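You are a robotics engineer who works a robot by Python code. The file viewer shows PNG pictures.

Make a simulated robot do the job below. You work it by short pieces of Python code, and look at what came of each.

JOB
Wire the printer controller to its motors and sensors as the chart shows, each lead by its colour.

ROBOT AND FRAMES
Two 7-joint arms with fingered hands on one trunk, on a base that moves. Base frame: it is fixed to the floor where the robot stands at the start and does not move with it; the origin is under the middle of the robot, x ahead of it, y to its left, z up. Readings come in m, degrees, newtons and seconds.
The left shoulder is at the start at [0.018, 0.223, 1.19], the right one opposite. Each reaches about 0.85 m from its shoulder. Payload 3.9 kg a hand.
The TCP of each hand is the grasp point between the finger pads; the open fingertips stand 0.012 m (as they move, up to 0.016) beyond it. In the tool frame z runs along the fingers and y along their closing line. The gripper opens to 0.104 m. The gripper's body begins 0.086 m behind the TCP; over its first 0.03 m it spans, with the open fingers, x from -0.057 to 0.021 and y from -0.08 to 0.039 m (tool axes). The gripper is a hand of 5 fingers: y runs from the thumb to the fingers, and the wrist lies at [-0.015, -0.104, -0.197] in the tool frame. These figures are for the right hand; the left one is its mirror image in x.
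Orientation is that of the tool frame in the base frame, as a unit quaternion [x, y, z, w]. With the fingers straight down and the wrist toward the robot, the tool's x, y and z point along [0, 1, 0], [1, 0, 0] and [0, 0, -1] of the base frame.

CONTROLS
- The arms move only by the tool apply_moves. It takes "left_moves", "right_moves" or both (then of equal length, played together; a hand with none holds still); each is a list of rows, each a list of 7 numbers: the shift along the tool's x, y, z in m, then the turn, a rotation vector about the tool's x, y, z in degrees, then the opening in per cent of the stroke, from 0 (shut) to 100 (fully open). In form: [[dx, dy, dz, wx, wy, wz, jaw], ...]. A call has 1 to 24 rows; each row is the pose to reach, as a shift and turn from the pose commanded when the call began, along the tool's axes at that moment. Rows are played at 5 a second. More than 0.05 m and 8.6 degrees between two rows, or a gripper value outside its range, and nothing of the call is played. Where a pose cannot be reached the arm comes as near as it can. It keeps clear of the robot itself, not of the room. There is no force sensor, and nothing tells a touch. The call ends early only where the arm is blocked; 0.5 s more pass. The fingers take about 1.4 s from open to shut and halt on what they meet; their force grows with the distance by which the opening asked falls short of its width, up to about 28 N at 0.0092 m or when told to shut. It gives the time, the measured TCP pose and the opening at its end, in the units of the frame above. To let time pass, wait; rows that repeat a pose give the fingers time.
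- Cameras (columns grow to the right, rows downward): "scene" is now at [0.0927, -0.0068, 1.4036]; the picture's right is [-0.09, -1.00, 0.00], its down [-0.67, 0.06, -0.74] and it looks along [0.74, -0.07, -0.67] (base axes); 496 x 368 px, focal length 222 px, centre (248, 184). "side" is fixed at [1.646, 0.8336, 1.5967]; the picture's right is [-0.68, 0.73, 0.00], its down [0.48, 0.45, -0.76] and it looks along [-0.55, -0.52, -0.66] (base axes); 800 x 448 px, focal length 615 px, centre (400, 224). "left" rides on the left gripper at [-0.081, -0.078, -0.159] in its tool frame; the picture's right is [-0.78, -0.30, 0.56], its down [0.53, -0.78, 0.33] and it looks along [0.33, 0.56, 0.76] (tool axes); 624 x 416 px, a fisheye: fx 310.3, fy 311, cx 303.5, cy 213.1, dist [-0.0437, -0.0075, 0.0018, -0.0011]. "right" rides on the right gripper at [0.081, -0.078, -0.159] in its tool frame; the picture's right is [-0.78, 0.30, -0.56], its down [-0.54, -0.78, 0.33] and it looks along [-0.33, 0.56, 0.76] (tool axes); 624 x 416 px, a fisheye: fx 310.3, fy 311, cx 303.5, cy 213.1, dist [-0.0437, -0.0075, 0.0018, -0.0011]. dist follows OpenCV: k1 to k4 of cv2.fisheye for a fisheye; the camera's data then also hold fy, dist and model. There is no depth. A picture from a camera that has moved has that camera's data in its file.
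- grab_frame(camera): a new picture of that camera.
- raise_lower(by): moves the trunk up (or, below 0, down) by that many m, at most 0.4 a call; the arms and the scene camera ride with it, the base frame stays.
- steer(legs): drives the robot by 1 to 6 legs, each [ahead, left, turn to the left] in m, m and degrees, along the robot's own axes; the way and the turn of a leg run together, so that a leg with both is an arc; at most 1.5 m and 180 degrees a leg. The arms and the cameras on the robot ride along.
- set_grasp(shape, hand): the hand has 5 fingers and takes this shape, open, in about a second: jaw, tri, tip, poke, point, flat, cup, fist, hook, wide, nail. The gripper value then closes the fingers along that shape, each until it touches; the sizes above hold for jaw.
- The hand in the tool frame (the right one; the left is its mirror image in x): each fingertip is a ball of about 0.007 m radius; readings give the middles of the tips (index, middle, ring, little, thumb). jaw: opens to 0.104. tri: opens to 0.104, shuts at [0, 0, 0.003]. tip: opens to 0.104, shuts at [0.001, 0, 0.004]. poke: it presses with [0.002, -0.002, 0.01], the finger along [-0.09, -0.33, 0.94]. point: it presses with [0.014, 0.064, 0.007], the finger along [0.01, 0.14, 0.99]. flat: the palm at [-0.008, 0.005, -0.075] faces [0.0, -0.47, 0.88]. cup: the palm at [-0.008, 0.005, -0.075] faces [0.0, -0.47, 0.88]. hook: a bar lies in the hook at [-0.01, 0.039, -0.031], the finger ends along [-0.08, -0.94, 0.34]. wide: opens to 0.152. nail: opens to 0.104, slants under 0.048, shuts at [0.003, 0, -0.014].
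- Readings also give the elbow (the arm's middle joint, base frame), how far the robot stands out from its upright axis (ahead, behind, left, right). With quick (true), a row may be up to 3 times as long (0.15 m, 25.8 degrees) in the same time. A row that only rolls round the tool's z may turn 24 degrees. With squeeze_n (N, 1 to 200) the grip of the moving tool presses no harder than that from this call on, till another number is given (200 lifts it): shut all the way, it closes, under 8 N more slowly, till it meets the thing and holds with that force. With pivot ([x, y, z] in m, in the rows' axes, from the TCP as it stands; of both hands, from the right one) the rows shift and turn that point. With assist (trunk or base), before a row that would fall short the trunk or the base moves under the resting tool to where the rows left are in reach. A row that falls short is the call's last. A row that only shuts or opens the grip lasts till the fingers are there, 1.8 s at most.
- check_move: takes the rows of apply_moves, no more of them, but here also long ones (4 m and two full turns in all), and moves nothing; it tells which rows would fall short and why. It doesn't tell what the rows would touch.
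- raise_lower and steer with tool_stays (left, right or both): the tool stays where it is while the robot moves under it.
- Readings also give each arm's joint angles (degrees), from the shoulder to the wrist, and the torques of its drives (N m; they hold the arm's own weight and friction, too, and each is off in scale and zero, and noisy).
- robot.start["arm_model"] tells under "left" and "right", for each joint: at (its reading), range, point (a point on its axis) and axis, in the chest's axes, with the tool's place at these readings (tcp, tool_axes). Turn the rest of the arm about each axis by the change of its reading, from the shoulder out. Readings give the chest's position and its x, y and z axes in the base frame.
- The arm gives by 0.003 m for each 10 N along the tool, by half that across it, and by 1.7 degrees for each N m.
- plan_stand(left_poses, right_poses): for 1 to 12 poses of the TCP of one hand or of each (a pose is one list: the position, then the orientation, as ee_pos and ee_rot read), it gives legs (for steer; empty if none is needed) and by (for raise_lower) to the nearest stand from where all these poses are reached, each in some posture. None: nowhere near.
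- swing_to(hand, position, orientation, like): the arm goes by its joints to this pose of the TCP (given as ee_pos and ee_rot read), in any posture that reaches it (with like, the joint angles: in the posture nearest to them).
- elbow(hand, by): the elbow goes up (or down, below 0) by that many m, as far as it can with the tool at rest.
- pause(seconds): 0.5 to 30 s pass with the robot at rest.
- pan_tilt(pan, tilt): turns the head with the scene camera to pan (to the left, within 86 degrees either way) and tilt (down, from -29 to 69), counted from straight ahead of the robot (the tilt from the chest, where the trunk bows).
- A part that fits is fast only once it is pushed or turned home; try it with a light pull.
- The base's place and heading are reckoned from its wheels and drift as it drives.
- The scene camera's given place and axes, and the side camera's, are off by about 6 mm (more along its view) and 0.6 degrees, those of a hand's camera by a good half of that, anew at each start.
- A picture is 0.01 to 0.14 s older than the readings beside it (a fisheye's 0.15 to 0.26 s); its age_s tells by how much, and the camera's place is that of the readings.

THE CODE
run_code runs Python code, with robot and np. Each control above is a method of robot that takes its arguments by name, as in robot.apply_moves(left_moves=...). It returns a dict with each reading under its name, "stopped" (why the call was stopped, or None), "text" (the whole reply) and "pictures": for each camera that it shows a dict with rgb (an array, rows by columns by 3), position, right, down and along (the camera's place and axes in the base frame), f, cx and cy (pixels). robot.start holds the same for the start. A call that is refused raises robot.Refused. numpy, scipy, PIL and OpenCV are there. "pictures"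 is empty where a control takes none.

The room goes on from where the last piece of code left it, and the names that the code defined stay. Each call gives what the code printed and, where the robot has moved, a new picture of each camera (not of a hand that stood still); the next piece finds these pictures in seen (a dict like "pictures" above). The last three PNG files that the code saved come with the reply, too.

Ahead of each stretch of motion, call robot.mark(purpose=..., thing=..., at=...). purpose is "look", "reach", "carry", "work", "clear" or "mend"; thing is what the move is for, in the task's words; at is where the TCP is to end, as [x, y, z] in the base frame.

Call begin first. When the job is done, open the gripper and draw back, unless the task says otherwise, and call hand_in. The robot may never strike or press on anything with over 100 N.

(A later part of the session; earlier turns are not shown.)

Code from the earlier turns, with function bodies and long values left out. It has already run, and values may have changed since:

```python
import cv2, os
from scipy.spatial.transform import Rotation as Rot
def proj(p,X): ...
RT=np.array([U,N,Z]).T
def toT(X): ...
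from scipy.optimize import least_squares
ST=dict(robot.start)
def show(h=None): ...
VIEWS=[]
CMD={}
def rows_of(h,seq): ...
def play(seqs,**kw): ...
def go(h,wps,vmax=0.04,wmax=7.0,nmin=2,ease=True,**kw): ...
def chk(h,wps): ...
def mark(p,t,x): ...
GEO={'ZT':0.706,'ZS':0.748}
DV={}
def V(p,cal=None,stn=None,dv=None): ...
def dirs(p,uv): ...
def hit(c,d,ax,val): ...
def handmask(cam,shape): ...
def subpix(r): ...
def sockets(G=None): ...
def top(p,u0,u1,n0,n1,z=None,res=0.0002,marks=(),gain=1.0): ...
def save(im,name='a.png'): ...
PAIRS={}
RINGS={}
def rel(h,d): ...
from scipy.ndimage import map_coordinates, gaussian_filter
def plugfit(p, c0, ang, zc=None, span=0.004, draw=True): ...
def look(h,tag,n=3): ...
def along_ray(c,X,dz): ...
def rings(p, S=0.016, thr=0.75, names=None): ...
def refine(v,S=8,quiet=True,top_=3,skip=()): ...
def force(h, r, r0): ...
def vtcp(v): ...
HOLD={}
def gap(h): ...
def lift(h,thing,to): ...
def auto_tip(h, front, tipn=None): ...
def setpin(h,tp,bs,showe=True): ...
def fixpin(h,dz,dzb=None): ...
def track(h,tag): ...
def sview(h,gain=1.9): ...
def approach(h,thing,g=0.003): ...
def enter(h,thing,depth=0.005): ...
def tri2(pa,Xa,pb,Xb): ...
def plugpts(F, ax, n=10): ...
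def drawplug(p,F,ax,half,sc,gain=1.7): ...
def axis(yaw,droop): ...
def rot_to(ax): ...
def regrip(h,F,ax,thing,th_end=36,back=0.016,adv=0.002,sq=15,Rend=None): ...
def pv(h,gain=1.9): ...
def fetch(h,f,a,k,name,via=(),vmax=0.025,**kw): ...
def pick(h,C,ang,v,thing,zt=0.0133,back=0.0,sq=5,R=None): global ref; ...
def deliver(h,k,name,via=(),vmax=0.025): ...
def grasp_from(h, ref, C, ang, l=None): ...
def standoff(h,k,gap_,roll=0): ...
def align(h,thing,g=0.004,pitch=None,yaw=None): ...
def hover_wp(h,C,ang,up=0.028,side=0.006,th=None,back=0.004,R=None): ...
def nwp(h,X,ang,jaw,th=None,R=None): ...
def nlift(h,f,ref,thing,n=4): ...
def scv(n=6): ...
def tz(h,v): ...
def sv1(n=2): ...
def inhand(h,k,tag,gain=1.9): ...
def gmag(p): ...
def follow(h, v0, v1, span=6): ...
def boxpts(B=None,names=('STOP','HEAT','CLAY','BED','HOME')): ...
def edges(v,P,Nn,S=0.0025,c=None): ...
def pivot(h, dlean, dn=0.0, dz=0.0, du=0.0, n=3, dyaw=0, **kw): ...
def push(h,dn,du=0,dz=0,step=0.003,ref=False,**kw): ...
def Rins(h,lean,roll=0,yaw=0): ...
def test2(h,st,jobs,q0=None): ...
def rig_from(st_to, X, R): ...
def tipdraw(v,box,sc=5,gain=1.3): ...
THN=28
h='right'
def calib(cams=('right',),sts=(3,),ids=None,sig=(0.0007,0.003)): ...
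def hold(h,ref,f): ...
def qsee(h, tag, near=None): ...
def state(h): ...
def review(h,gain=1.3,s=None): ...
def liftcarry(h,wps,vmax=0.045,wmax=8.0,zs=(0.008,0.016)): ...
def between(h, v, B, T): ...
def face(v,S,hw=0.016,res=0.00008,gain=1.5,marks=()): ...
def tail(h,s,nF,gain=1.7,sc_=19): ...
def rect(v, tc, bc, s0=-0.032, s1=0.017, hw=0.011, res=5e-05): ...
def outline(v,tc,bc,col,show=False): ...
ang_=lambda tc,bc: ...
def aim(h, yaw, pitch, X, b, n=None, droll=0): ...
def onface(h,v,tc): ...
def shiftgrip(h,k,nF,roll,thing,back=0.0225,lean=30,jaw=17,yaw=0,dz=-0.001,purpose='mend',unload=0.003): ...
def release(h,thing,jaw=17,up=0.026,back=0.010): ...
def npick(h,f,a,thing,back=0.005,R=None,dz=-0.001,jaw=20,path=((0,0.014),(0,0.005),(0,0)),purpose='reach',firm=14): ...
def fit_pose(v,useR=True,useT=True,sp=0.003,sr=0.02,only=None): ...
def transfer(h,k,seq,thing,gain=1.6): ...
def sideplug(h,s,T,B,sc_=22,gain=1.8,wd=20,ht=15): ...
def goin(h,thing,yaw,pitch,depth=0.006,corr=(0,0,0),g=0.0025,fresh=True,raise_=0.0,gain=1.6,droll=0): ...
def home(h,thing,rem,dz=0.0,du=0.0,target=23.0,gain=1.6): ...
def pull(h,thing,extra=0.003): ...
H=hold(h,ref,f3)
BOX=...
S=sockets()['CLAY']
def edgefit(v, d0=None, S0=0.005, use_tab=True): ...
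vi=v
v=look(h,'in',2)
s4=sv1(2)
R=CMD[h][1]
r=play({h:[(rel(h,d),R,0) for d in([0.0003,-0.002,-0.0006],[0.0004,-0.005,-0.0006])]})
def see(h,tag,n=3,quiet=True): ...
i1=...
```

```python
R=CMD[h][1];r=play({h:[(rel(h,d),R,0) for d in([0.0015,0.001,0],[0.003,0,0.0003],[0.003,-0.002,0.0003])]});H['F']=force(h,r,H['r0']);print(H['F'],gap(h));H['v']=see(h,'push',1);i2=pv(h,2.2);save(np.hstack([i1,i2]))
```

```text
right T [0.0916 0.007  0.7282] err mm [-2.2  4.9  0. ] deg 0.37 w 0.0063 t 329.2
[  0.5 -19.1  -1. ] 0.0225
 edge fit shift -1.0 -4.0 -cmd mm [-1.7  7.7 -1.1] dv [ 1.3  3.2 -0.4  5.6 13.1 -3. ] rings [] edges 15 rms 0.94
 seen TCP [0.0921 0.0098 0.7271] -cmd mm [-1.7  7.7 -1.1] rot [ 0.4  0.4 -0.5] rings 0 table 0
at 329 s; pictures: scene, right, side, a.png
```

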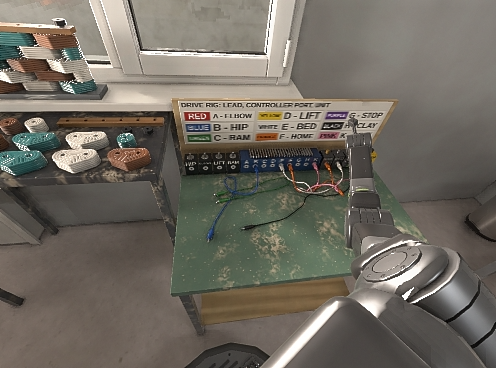

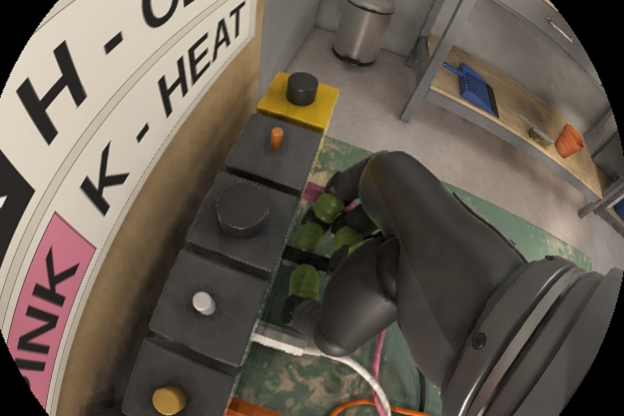

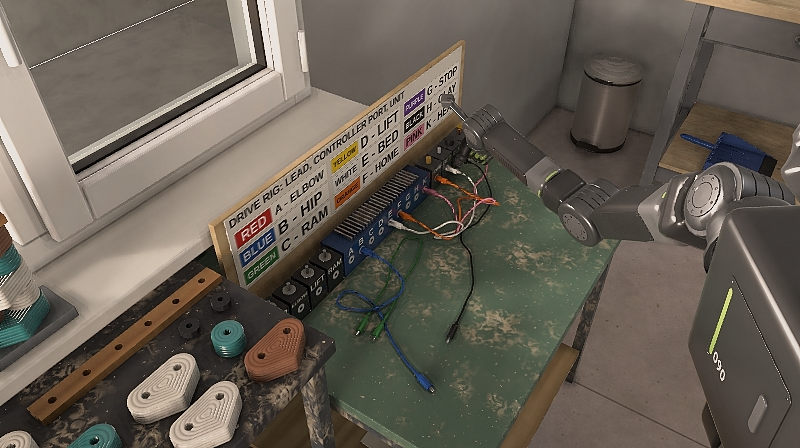

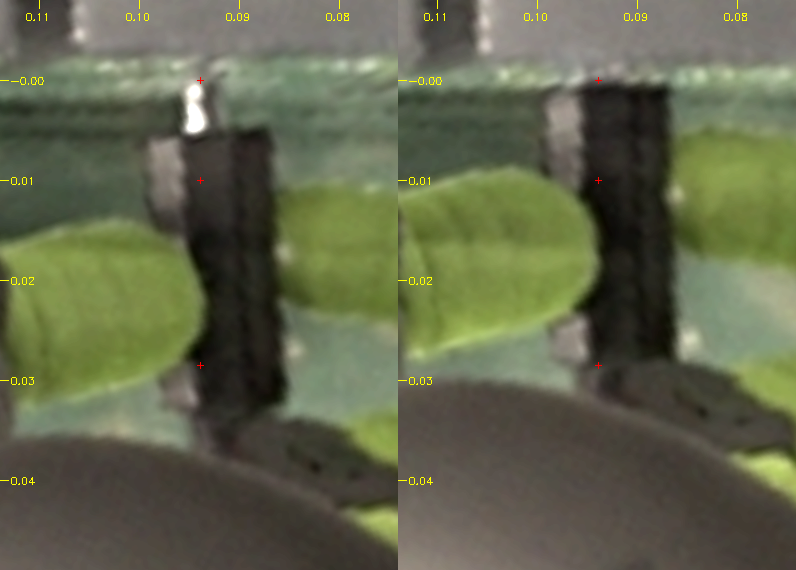

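```python
i1=push(h,0.003);CMD[h]=CMD[h];H['F'][0]=0
R=CMD[h][1];x=-H['F'][1]/2200+0.003;mark('work','light pull on black plug in CLAY',rel(h,[0,x,0]))
r=play({h:[(rel(h,np.array([-0.002,x,0])*t),R,0) for t in(.45,.8,1)]});print(' pull force',force(h,r,H['r0']),gap(h));H['v']=see(h,'pull',1);i2=pv(h,2.2);save(np.hstack([i1,i2]),'a.png')
s=sv1(4);save(top(s,0.0,0.7,-0.02,0.35,res=0.0006,gain=1.3),'b.png')
```

```text
right T [0.0919 0.0065 0.728 ] err mm [-1.9  7.4 -0.2] deg 0.47 w 0.0062 t 329.7
 force [ -1.5 -25.7  -2.3] gap 0.0212 [0.0036, 0.0097, -0.0131] [-0.0007, -0.0107, -0.0168]
 edge fit shift -1.0 -3.5 -cmd mm [-1.2 10.3 -0.8] dv [ 1.1  1.6  0.5 -2.7  8.2 -3.4] rings [] edges 15 rms 0.95
 seen TCP [0.0926 0.0094 0.7274] -cmd mm [-1.2 10.3 -0.8] rot [ 0.6 -0.2 -0.5] rings 0 table 0
 right T [0.0927 0.0106 0.7285] err mm [ 0.9 -3.3  0.3] deg 0.37 w 0.005 t 330.6
 pull force [3.5 3.6 2.5] 0.0213
 edge fit shift -0.5 -2.0 -cmd mm [ 0.9 -3.4 -0.6] dv [ 0.8  0.9  1.  -1.7  2.3  0.4] rings [] edges 15 rms 0.9
 seen TCP [0.0927 0.0104 0.7276] -cmd mm [ 0.9 -3.4 -0.6] rot [-0.3 -0.3  0. ] rings 0 table 0
at 331 s; pictures: scene, side, a.png, b.png
```

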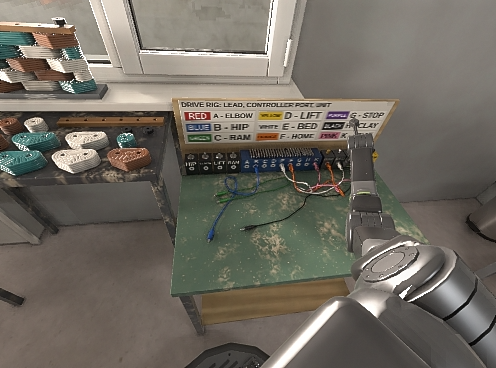

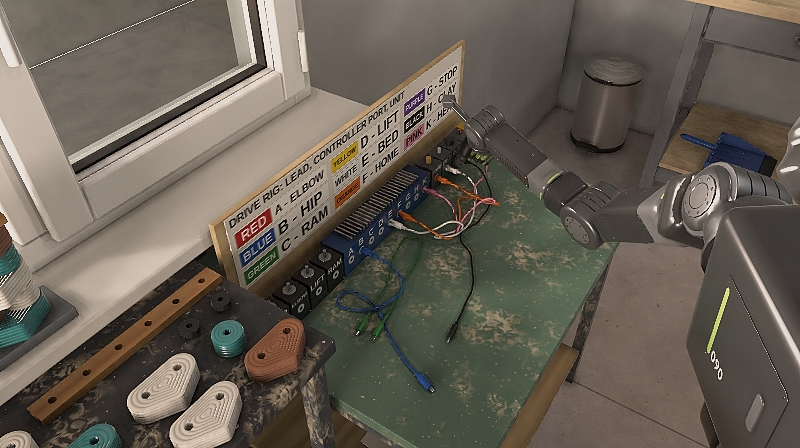

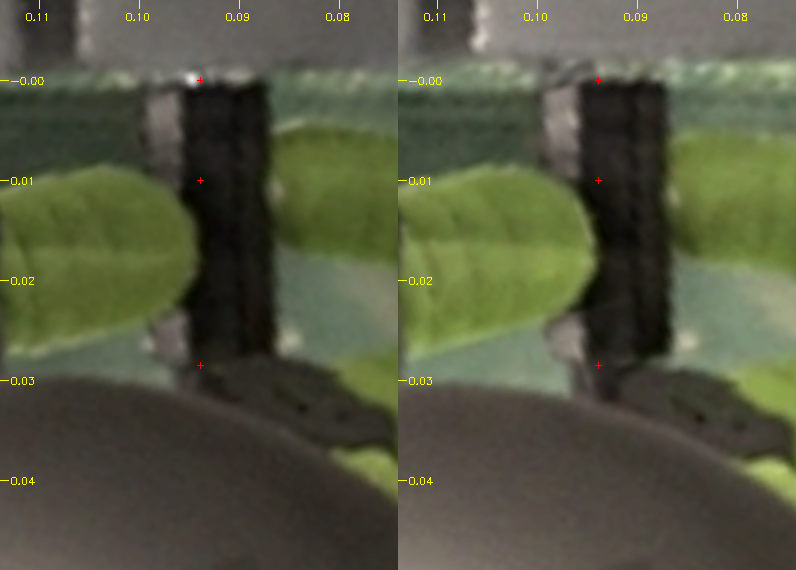

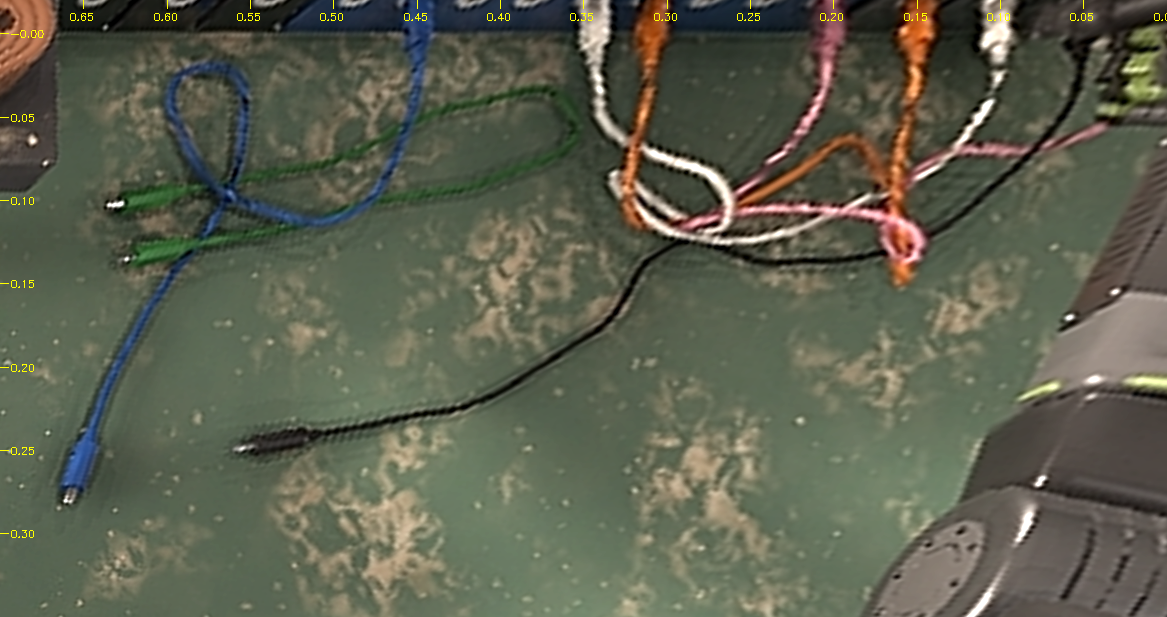

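```python
w0=release(h,'black plug in CLAY',jaw=16)
C=np.array([0.530,0.244,GEO['ZT']+0.006]);hw=hover_wp(h,C,12,side=0.003);hw=(hw[0],hw[1],20);mark('reach','second black plug',hw[0])
wps=[w0,nwp(h,[0.22,0.09,0.83],-70,20),nwp(h,[0.48,0.21,0.785],-5,20),hw];chk(h,wps)
r=go(h,wps,vmax=0.044,wmax=7.8);a=see(h,'hoverB1',2);f2=plugfit(a,C[:2],12,span=0.005);save(f2[2],'b.png');show(h)
```

```text
right T [0.0919 0.0097 0.7291] err mm [ 0.1 -2.1  0.9] deg 0.37 w 0.008 t 331.2
every row is in reach
 right T [0.5294 0.245  0.72  ] err mm [ 0.3 -0.2  0.4] deg 0.27 w 0.0209 t 336.1
 seen TCP [0.5305 0.246  0.7201] -cmd mm [1.4 0.7 0.5] rot [-0.1 -0.  -0.3] rings 9 table 146
 plug [0.5329 0.2444 0.7048] pin 7.5 score 0.41
right T [0.5294 0.245  0.72  ] w 0.0209 q [-15.7, 26.5, 19.8, 123.6, 44.1, -62.3, 25.8] elb [0.2672 0.5853 0.8178]
base [0.6173 0.7285] -60.2 chest [0.6174 0.7302 1.098 ] stop None t 336.1
at 336 s; pictures: scene, right, side, b.png
```

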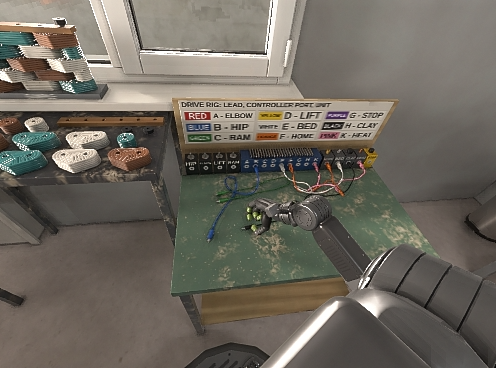

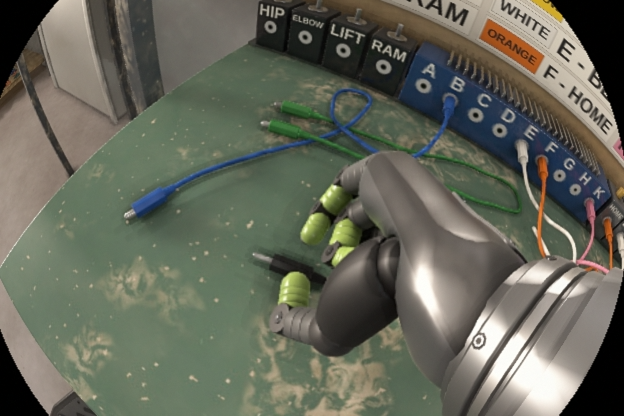

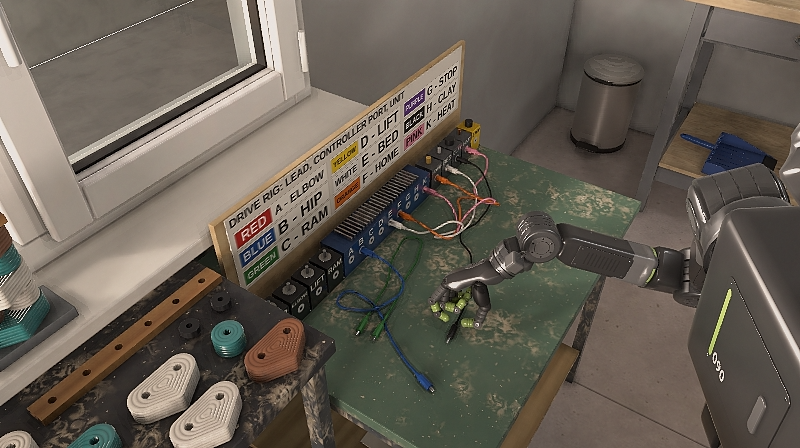

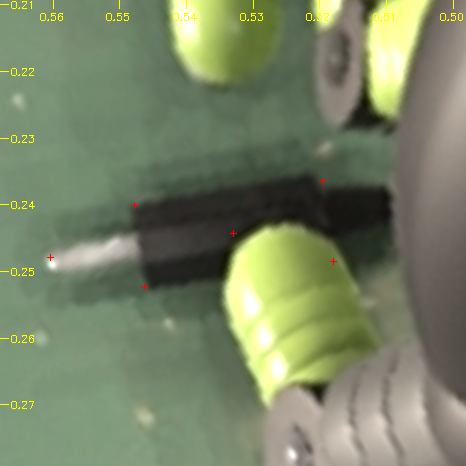

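```python
f2=(f2[0],9.0);ref=npick(h,f2,a,'second black plug',dz=-0.0012,jaw=20);f3=plugfit(ref,f2[0][:2],f2[1],span=0.003);save(f3[2],'b.png');H=hold(h,ref,f3)
def lastleg(so): return [(so[0]+RT@np.array([0,0.014,0.004]),so[1],0),so]
so=standoff(h,'H',0.008,roll=12)
via=[nwp(h,[0.495,0.205,0.765],-3,0),nwp(h,[0.36,0.11,0.805],-55,0,R=Rins(h,THN,5,35)),nwp(h,[0.28,0.066,0.772],-88,0,R=Rins(h,THN,11,1))]
seq=liftcarry(h,via+lastleg(so),vmax=0.038);print(len(seq));r=robot.check_move(right_moves=rows_of(h,seq));t=r['text'].split('\n')[0];print(t)
```

```text
right T [0.5314 0.2419 0.6943] err mm [ 0.2 -0.9  3.7] deg 0.56 w 0.0209 t 336.9
 table force [-0.9  0.6 -3.4]
 right T [0.5308 0.2401 0.6952] err mm [-0.5 -2.7  4.6] deg 0.56 w 0.0109 t 337.7
 gap 0.0255
 right T [0.5302 0.2422 0.6933] err mm [-1.  -0.6  2.7] deg 0.45 w 0.0085 t 338.5
 gap 0.0228 [-0.6  2.  -2. ]
 seen TCP [0.5321 0.2425 0.6929] -cmd mm [ 0.9 -0.3  2.3] rot [-0.2 -0.1  0.2] rings 8 table 186
 tips z [7.7 9.9] gap 0.0228 [0.0035, 0.0104, -0.0135] [0.0033, -0.0122, -0.0163]
 plug [0.5321 0.2443 0.7048] pin 9.9 score 0.56
 in tool [ 0.0059 -0.0017 -0.0104] [ 0.8821 -0.0116  0.4709]
 grip 18.5 mm behind the front
18
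every row is in reach
at 338 s; pictures: scene, right, side, b.png
```

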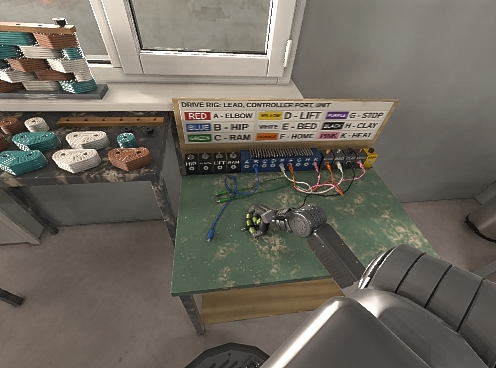

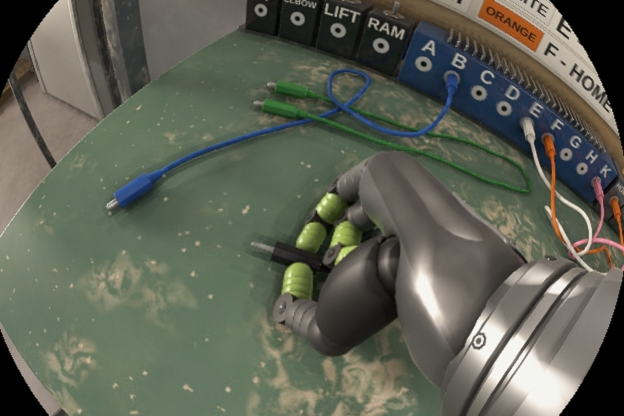

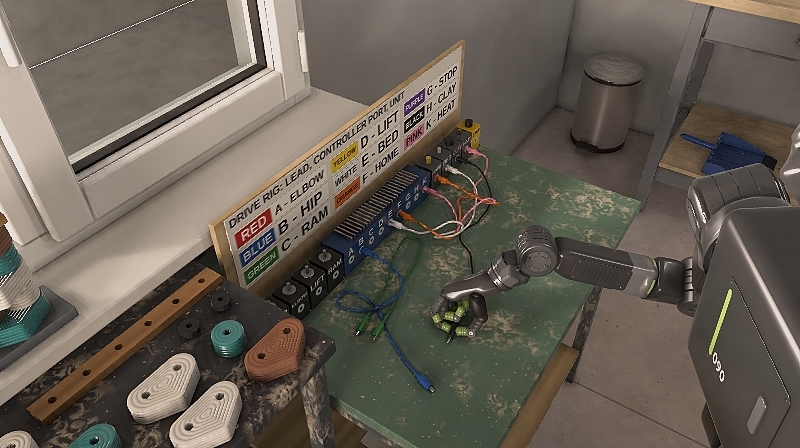

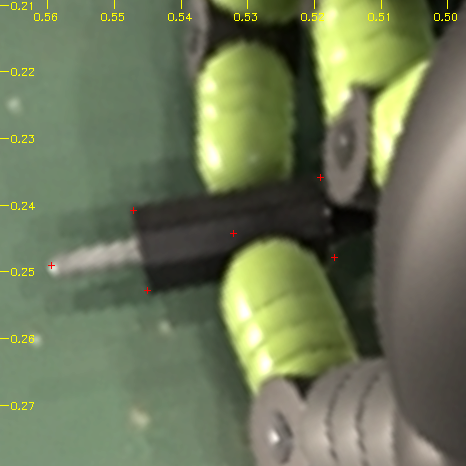

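```python
transfer(h,'H',seq,'black plug to port H',gain=1.9)
```

```text
right T [0.2681 0.0333 0.7277] err mm [-0.7 -1.4 -0.1] deg 0.14 w 0.0077 t 342.6
 seen TCP [0.2685 0.0363 0.7269] -cmd mm [-0.2  1.5 -0.9] rot [ 0.1 -0.3 -0.2] rings 2 table 0
 gap 0.0234 [0.0023, 0.0105, -0.0135] [0.0028, -0.0128, -0.0152] if rigid: tip-socket [-1.1  8.2 -0.6] yaw,pitch -0.2 -0.2 cam [0.3819 0.041  0.883 ]
at 343 s; pictures: scene, right, side, a.png, b.png
```

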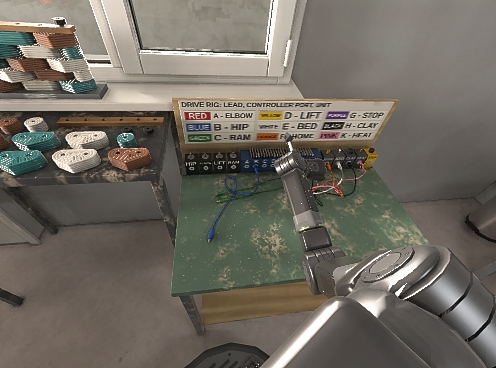

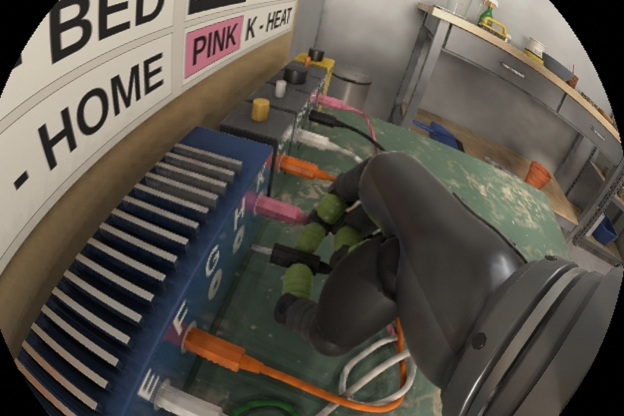

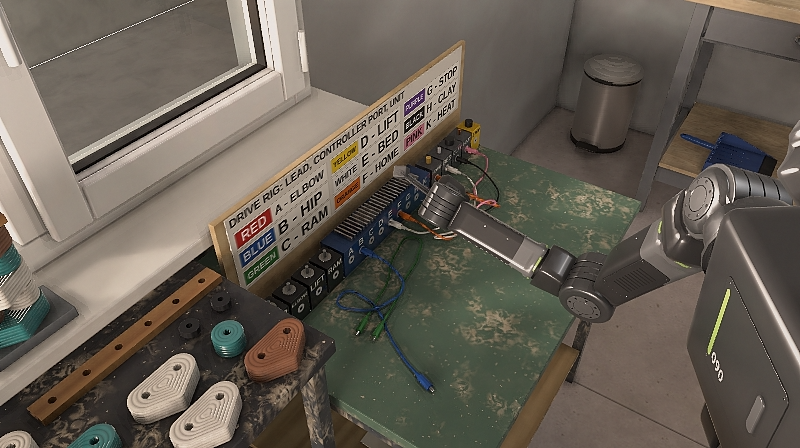

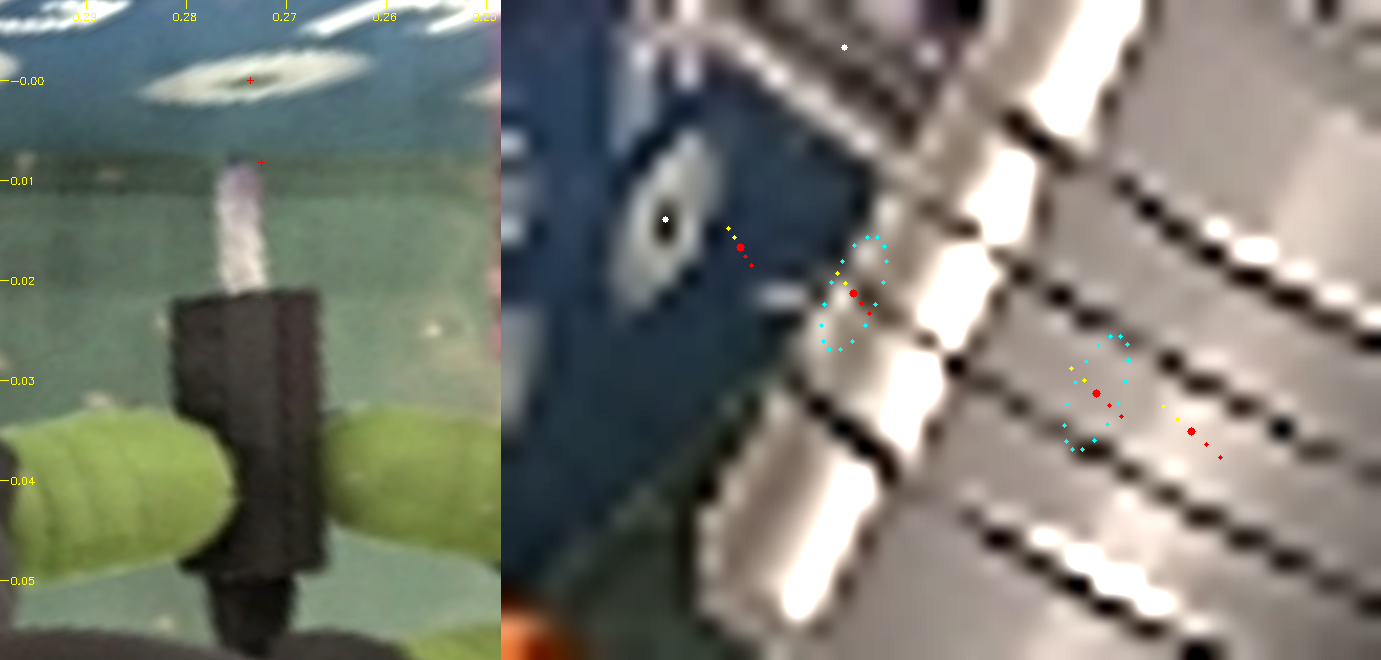

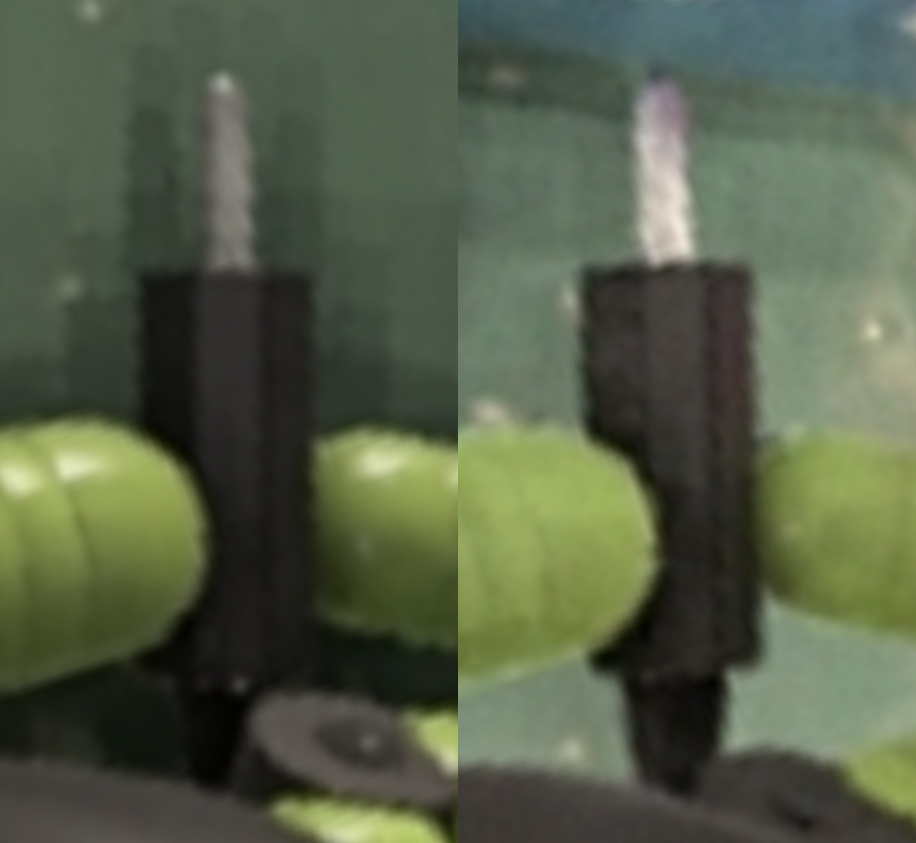

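```python
v=H['v'];S=sockets()['H'];d0=DV[v['id']].copy();print(d0*1000);edgefit(v,d0,S0=0.002);T,B,y_,p_=state(h);print((T-S)*1000,y_,p_)
P_,N_,K_=boxpts();save(top(v,-0.03,0.42,-0.06,0.012,z=BOX['ZB'],res=0.0003,gain=1.6,marks=P_[:,[0,4,8]].reshape(-1,3)),'b.png')
c=V(v);zc=H['zc']=T[2];s4=sv1(4)
im=top(v,S[0]-0.025,S[0]+0.025,-0.008,0.06,z=zc,res=0.0001,gain=1.9,marks=[S,T,along_ray(c,B,zc-B[2])])[:660];save(np.hstack([im,sideplug(h,s4,T,B,gain=2.4)]),'a.png');print(ST['time_s'])
```

```text
[ 2.3006  1.1231  0.6346 -2.3789  3.6391 -2.5333]
 edge fit shift 2.0 2.0 -cmd mm [-2.1 -1.8  3.6] dv [ 0.9 -0.2 -1.5 18.2  4.1 13.9] rings [] edges 7 rms 1.64
[-2.9881  5.0507  4.1755] -0.6683693171945422 0.7759426981030689
342.6
at 343 s; pictures: b.png, a.png
```

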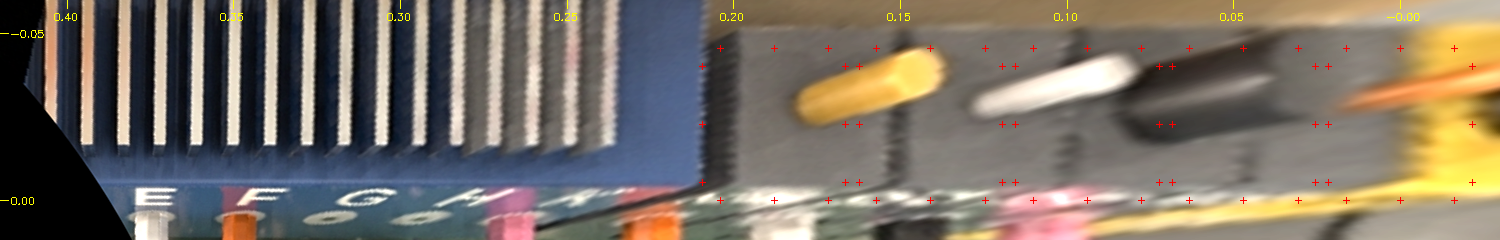

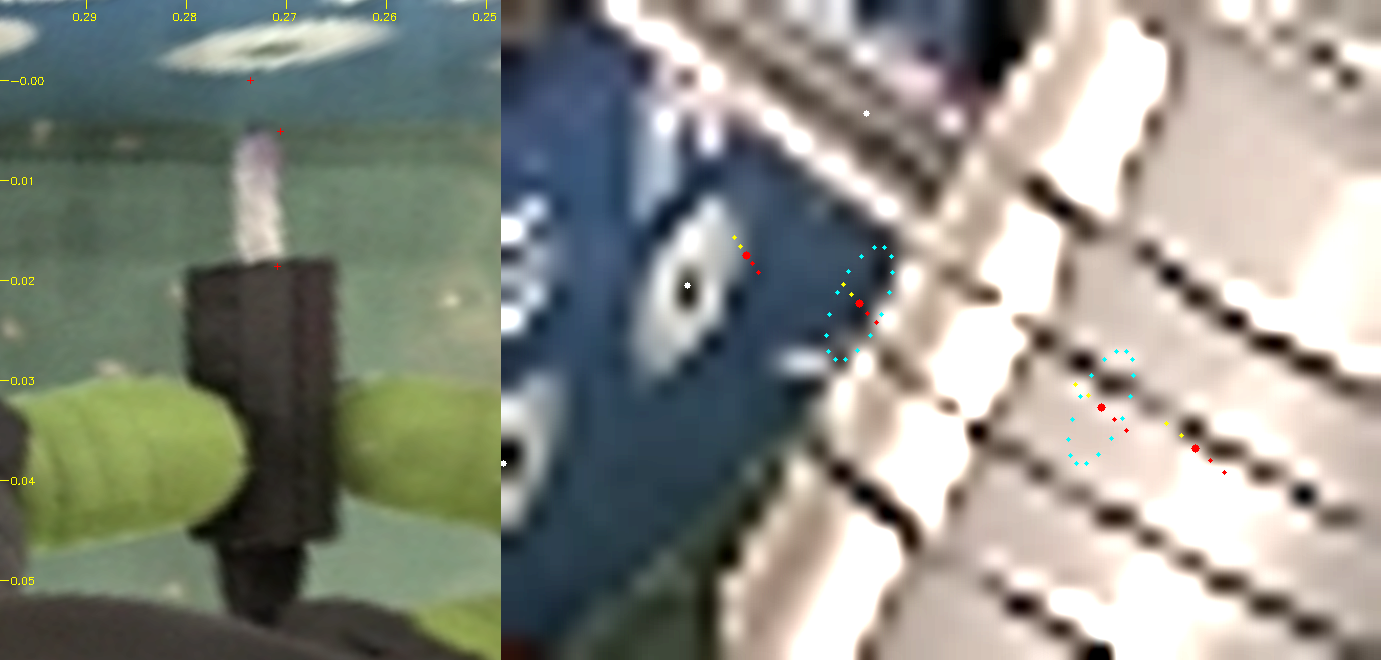

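```python
DV[v['id']]=d0.copy();RINGS[v['id']]=rings(v,S=0.003,thr=0.88);v['bias']=vtcp(v)[0]-v['cmd']
nt=lambda x:sum(len(m[0]) for k,m in PAIRS.items() if k[1]==x['id'])
good=[x for x in VIEWS if x['cam']!='side' and x['stance']>=2 and 0.15<V(x)['position'][0]<0.5 and V(x)['position'][1]<0.1 and nt(x)>50];print([(x['id'],x['cam'][0],x['tag'],nt(x),V(x)['position'].round(3).tolist()) for x in good])
gs_=[x for x in good if x['tag'] in('Fstand','E0','touch','regrip')]+[v]
save(np.vstack([top(x,0.2,0.46,-0.06,0.005,z=0.7835,res=0.0002,gain=1.5) for x in gs_[:4]]))
```

```text
[(17, 'l', 'Bstand2b', 62, [0.395, 0.089, 0.914]), (18, 'l', 'Bnear', 65, [0.402, 0.068, 0.915]), (19, 'l', 'Bin1', 92, [0.4, 0.057, 0.915]), (20, 'l', 'Bin2', 105, [0.401, 0.052, 0.917]), (21, 'l', 'Bout', 105, [0.401, 0.09, 0.937]), (22, 'l', 'Bregrip', 114, [0.4, 0.063, 0.906]), (23, 'l', 'Bpush', 121, [0.401, 0.06, 0.907]), (24, 'l', 'Bpush2', 126, [0.402, 0.057, 0.91]), (25, 'l', 'Bpush3', 126, [0.402, 0.054, 0.91]), (26, 'l', 'Bpush4', 127, [0.402, 0.052, 0.91]), (27, 'l', 'Bpull', 129, [0.401, 0.056, 0.91]), (40, 'l', 'in', 68, [0.162, 0.065, 0.912]), (41, 'l', 'push', 97, [0.162, 0.056, 0.915]), (42, 'l', 'open', 115, [0.161, 0.068, 0.911]), (43, 'l', 'push', 115, [0.162, 0.061, 0.908]), (44, 'l', 'open', 105, [0.162, 0.081, 0.92]), (46, 'l', 'level', 91, [0.164, 0.04, 0.913]), (47, 'l', 'push', 91, [0.165, 0.036, 0.913]), (48, 'l', 'push', 83, [0.166, 0.034, 0.914]), (49, 'l', 'push', 91, [0.165, 0.03, 0.913]), (50, 'l', 'push', 91, [0.164, 0.025, 0.915]), (51, 'l', 'pull', 90, [0.165, 0.029, 0.914]), (80, 'l', 'near', 60, [0.303, 0.047, 0.901]), (81, 'l', 'in', 73, [0.302, 0.036, 0.901]), (82, 'l', 'push', 71, [0.302, 0.031, 0.902]), (83, 'l', 'push', 69, [0.302, 0.023, 0.901]), (84, 'l',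 'push', 70, [0.302, 0.023, 0.901]), (85, 'l', 'pull', 71, [0.301, 0.025, 0.902]), (115, 'r', 'in', 153, [0.224, 0.018, 0.921]), (116, 'r', 'in3', 158, [0.223, 0.015, 0.921]), (117, 'r', 'in4', 162, [0.225, 0.013, 0.919]), (122, 'r', 'regrip', 125, [0.258, 0.037, 0.904]), (123, 'r', 'push', 120, [0.256, 0.027, 0.904]), (124, 'r', 'push', 110, [0.257, 0.024, 0.905]), (125, 'r', 'pull', 117, [0.258, 0.028, 0.905]), (129, 'r', 'Fstand', 200, [0.346, 0.041, 0.919]), (131, 'r', 'in', 195, [0.343, 0.018, 0.923]), (132, 'r', 'push', 198, [0.344, 0.002, 0.922]), (133, 'r', 'pull', 207, [0.344, 0.006, 0.922])]
at 343 s; pictures: a.png
```

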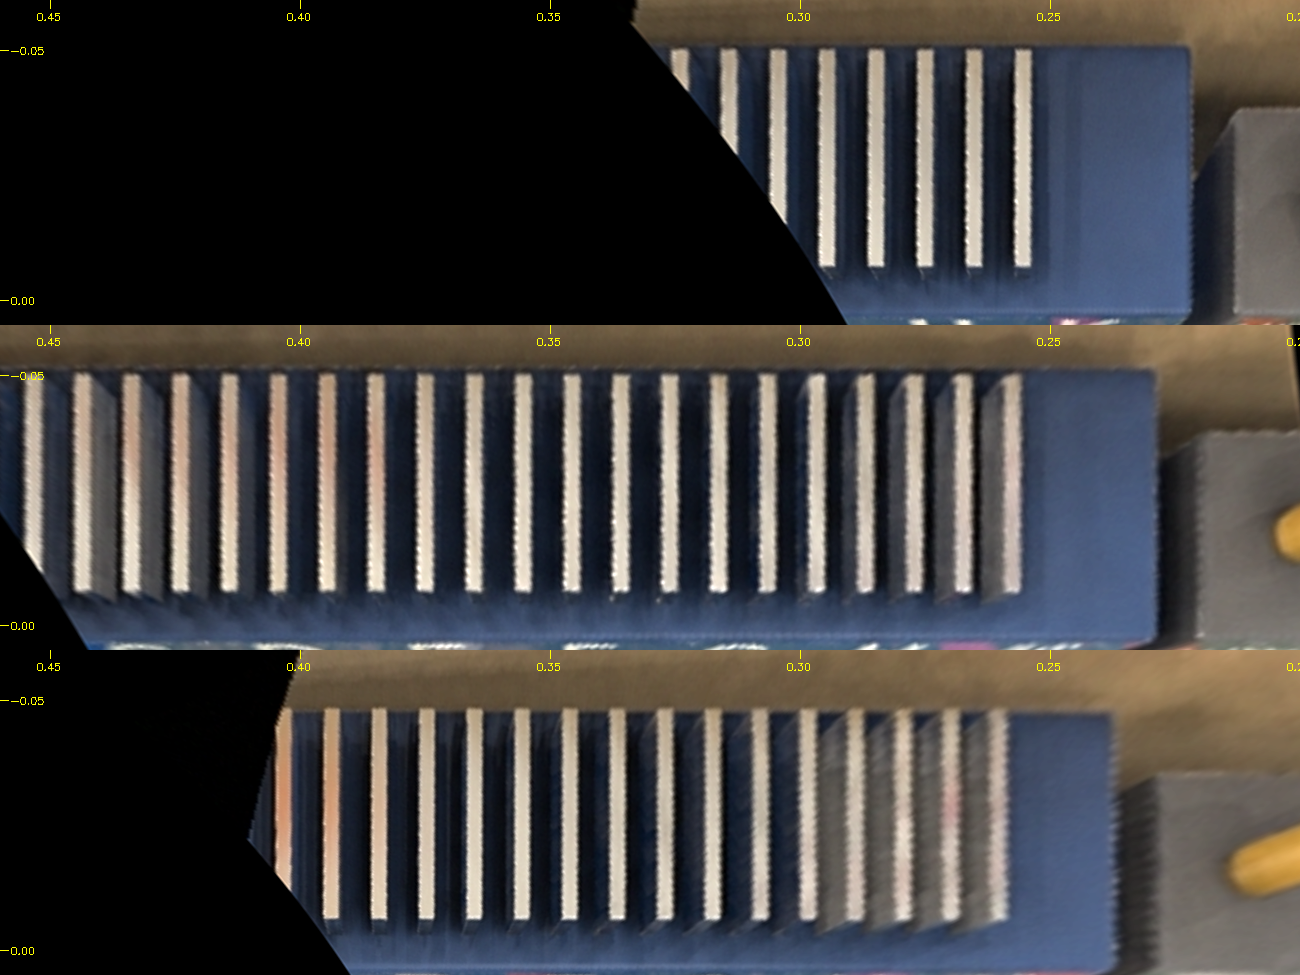

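```python
FIN=dict(u0=0.25555,du=0.010,z=0.7806,nf=-0.008,nb=-0.0522,N=25)
def fins(v,S=0.002):
    # front and back ends of the fins' bright tops
    c=V(v);g=v['rgb'].astype(np.float32)[...,:2].mean(-1);hm=handmask(v['cam'],v['rgb'].shape)>0;out=[];res=0.0002;m=int(S/res)
    for i in range(FIN['N']):
        for n_,sg in((FIN['nf'],1),(FIN['nb'],-1)):
            X=np.array([FIN['u0']+i*FIN['du'],n_,FIN['z']]);D=X-c['position']
            if abs(D[0])>1.0*-D[2] or D@c['along']<0.03: continue
            us=np.arange(-20-m,21+m)*res;ns=np.arange(-30-m,16+m)*res*sg;uu,nn=np.meshgrid(us,ns);q=proj(c,X+np.stack([uu,nn,0*uu],-1))
            if q.min()<2 or q[...,0].max()>621 or q[...,1].max()>413 or hm[q[...,1].astype(int),q[...,0].astype(int)].mean()<0.99: continue
            im=map_coordinates(g,[q[...,1],q[...,0]],order=1).astype(np.float32);a_,b_=np.meshgrid(np.arange(-20,21),np.arange(-30,16));T=cv2.GaussianBlur((np.clip(8-abs(a_),0,1)*np.clip(0.5-b_,0,1)).astype(np.float32),(0,0),2.0)
            s=subpix(cv2.matchTemplate(im,T,cv2.TM_CCOEFF_NORMED))
            if s is None or s[2]<0.85: continue
            out.append((X,dirs(v,proj(c,X+[(s[0]-m)*res,(s[1]-m)*res*sg,0]))[0],(s[0]-m)*res,(s[1]-m)*res*sg))
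    return out
for i in(122,129,131,132,80,22):
    F_=fins(VIEWS[i]);print(i,len(F_),(np.median([x[2:] for x in F_],0)*1000).round(2),(np.std([x[2:] for x in F_],0)*1000).round(2),max(x[0][0] for x in F_))
def finfit(v,S0=0.004):
    i0=v['id'];SK=sockets();prs=[(hit(V(VIEWS[i]),m[0],2,GEO['ZT']),m[1]) for (i,j),m in PAIRS.items() if j==i0];prs=prs if sum(len(x[0]) for x in prs)>25 else []
    def res(d):
        c=V(v,dv=d);out=[d/np.r_[[.002]*3,[.01]*3]];un=lambda X:(lambda e:e/np.linalg.norm(e,axis=-1,keepdims=True))((X-c['position'])@c['R'])
        for X,dd in prs: out.append(((un(X)-dd)*c['f']/0.8).ravel())
        for k,o_ in RINGS[i0].items(): out.append((un(SK[k])-o_[0])*c['f']/0.15)
        if F_: out.append(((un(np.array([x[0] for x in F_]))-np.array([x[1] for x in F_]))*c['f']/0.5).ravel())
        return np.concatenate(out)
    for it in range(2):
        F_=fins(v,S=(S0,0.0015)[it]);RINGS[i0]=rings(v,S=(0.006,0.003)[it],thr=0.86);s_=least_squares(res,DV.get(i0,np.zeros(6)),x_scale=.001,loss='soft_l1',f_scale=1.5);DV[i0]=s_.x
    v['bias']=vtcp(v)[0]-v['cmd'];print(' fin fit -cmd mm',(v['bias']*1000).round(1),'dv',(DV[i0]*1000).round(1),'rings',list(RINGS[i0]),'fins',len(F_),'rms',np.sqrt(np.mean(s_.fun**2)).round(2))
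finfit(v);T,B,y_,p_=state(h);print((T-S)*1000,y_,p_,V(v)['position']);c=V(v);zc=H['zc']=T[2]
im=top(v,S[0]-0.025,S[0]+0.025,-0.008,0.06,z=zc,res=0.0001,gain=1.9,marks=[S,T,along_ray(c,B,zc-B[2])])[:660];save(np.hstack([im,sideplug(h,s4,T,B,gain=2.4)]),'a.png')
```

```text
122 10 [-0.07  0.15] [0.06 0.05] 0.30555
129 41 [0.14 0.21] [0.07 0.1 ] 0.46555
131 39 [ 0.11 -0.25] [0.07 0.15] 0.45555
132 33 [ 0.16 -0.57] [0.13 0.21] 0.44555
80 30 [-0.33  0.38] [0.26 0.11] 0.41555
22 27 [-0.74  0.54] [0.33 0.18] 0.49555
 fin fit -cmd mm [1.  2.1 1.2] dv [ 2.8  0.2 -1.7 -4.8  4.1 -4.8] rings ['H', 'G'] fins 22 rms 0.31
[0.1599 8.7599 1.3923] -0.1619413337896059 -0.3285510652962632 [0.3828 0.0413 0.8854]
at 343 s; pictures: a.png
```

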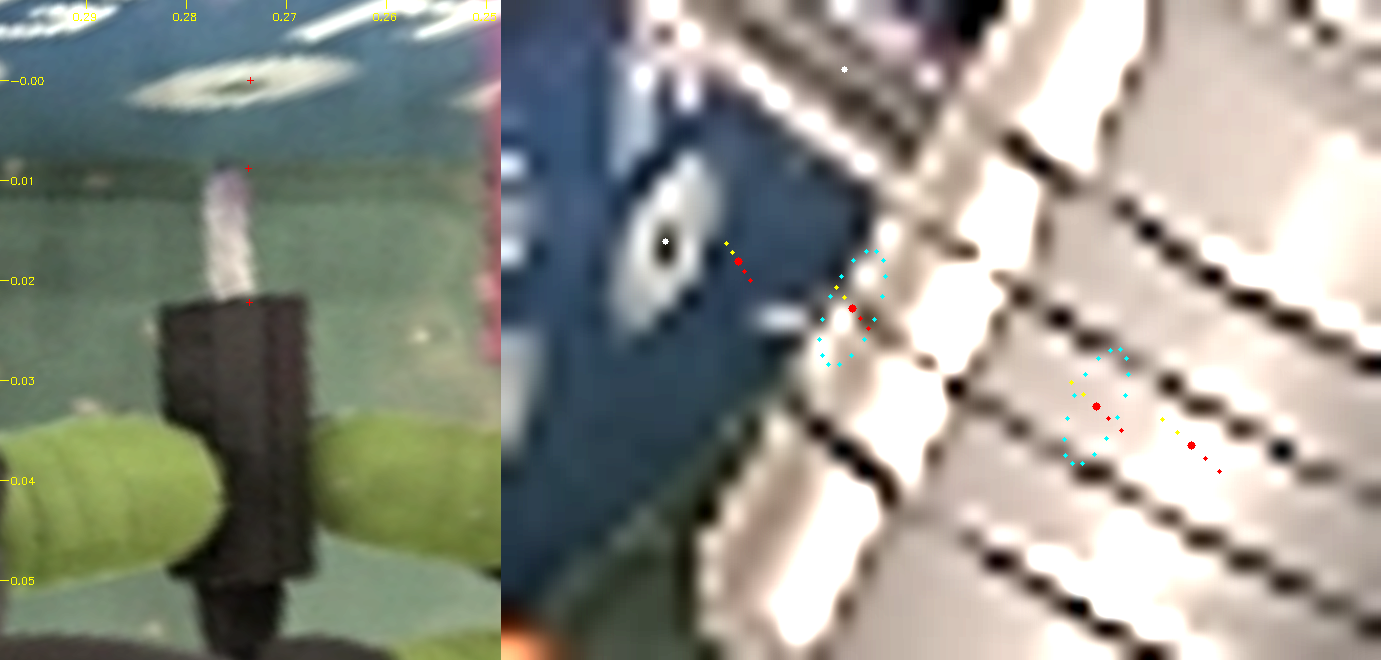

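```python
def see(h,tag,n=3,quiet=True):
    v=look(h,tag,n);refine(v,quiet=quiet);p,Rt=vtcp(v);v['cmd']=toT(CMD[h][0]);v['bias']=p-v['cmd'];nt=sum(len(m[0]) for k,m in PAIRS.items() if k[1]==v['id']);cp=V(v)['position']
    if -0.06<cp[1]<0.11:
        if 0.27<cp[0]<0.56: finfit(v)
        elif nt<60 and cp[0]<=0.27: edgefit(v,S0=0.006,use_tab=nt>25)
    p,Rt=vtcp(v);print(' seen TCP',p,'-cmd mm',(v['bias']*1000).round(1),'rot',np.degrees(Rot.from_matrix(Rt@(RT.T@CMD[h][1]).T).as_rotvec()).round(1),'rings',len(RINGS[v['id']]),'table',nt);return v
setpin(h,(225,167),(234,300),showe=False);fixpin(h,-3.2,-2.7);print(state(h)[2:]);goin(h,'black plug into port H',yaw=1.0,pitch=-1.8,depth=0.005,gain=1.9)
```

```text
tip-socket [ 0.1  8.  -1.8]
(np.float64(2.302009341511461), np.float64(-2.0946408454328247))
 follow [-0.1  0.6  1.1] [-0.   0.6  1.1] 0.6 0.6
 crept [ 0.  0. -0.]
 tip-socket [ 0.1  8.  -1.8]
 right T [0.2689 0.0219 0.7296] err mm [-0.2  0.4  0.9] deg 0.17 w 0.0082 t 344.1
 force [ 0.6 -2.5  0.2] gap 0.0223
 fin fit -cmd mm [1.  2.7 0.4] dv [ 1.8  0.5 -1.6 -4.5  4.4 -4.1] rings ['G'] fins 21 rms 0.3
 seen TCP [0.2701 0.0242 0.7291] -cmd mm [1.  2.7 0.4] rot [ 0.4 -0.2  0.1] rings 1 table 0
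 tip-socket [ 0.1 -4.5 -0.9]
at 344 s; pictures: scene, right, side, a.png
```

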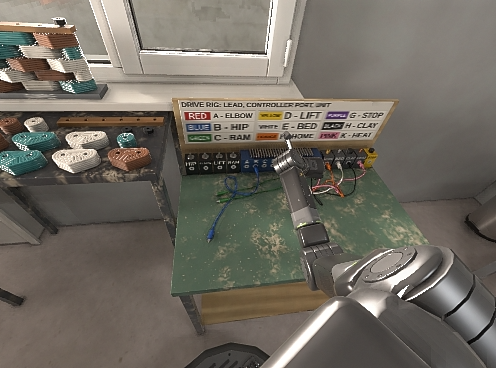

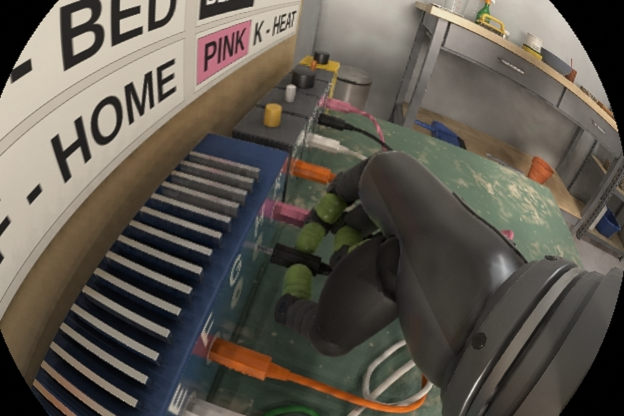

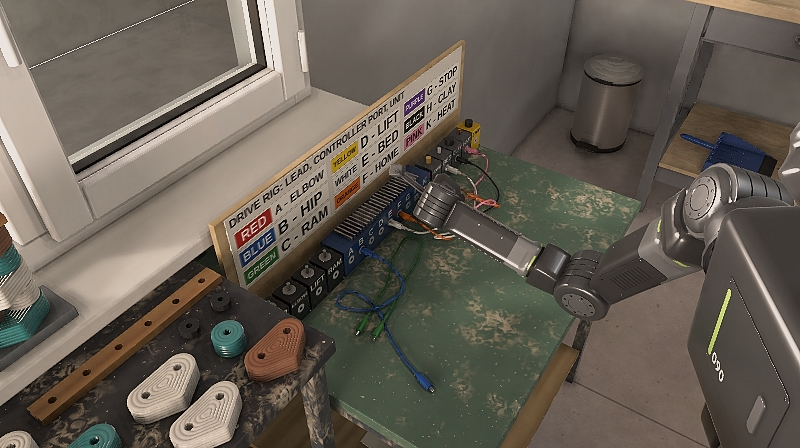

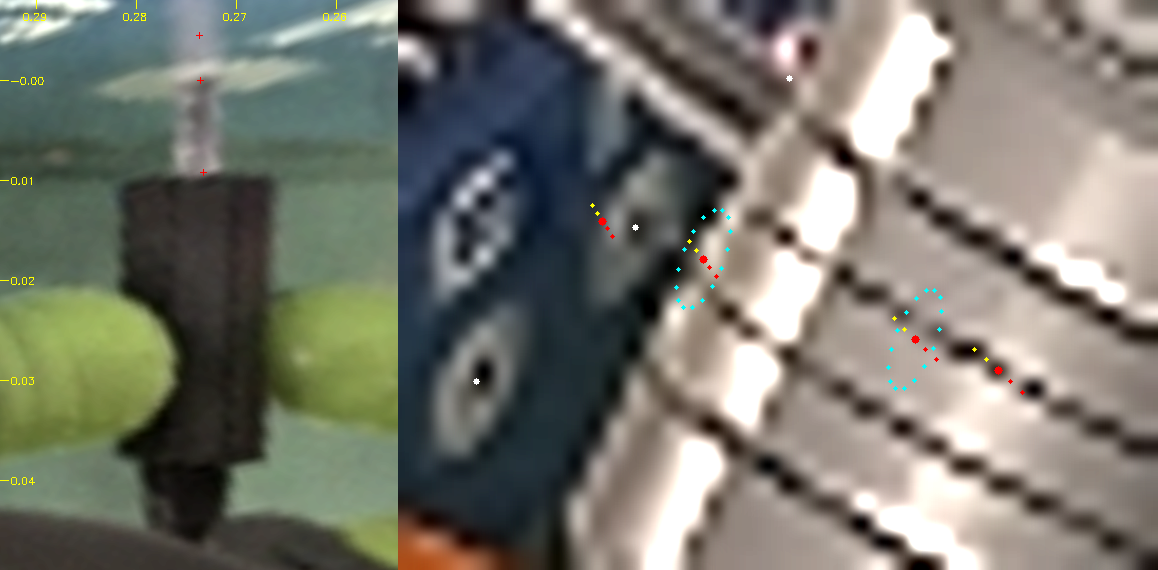

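```python
import inspect
h='right';H=HOLD[h];print(H['k'],H['F'])
i1=home(h,'black plug in H',0.0103,du=0.0015,dz=0.0003,gain=2);save(i1)
```

```text
H [ 0.6 -2.5  0.2]
 right T [0.2678 0.0087 0.7293] err mm [-2.7  5.   0.3] deg 0.39 w 0.0071 t 345.5
 force [  2.1 -17.7  -0.6] gap 0.023
 right T [0.2681 0.0066 0.7288] err mm [-2.5  6.9 -0.2] deg 0.39 w 0.007 t 346.2
 force [  3.9 -19.4  -0.4] gap 0.0222
 fin fit -cmd mm [-0.4 10.   0.3] dv [ 3.8  0.7 -1.7 -2.5  1.6 -0.2] rings [] fins 21 rms 0.34
 seen TCP [0.2701 0.0097 0.7293] -cmd mm [-0.4 10.   0.3] rot [ 0.2 -0.  -0.3] rings 0 table 0
at 346 s; pictures: scene, right, side, a.png
```

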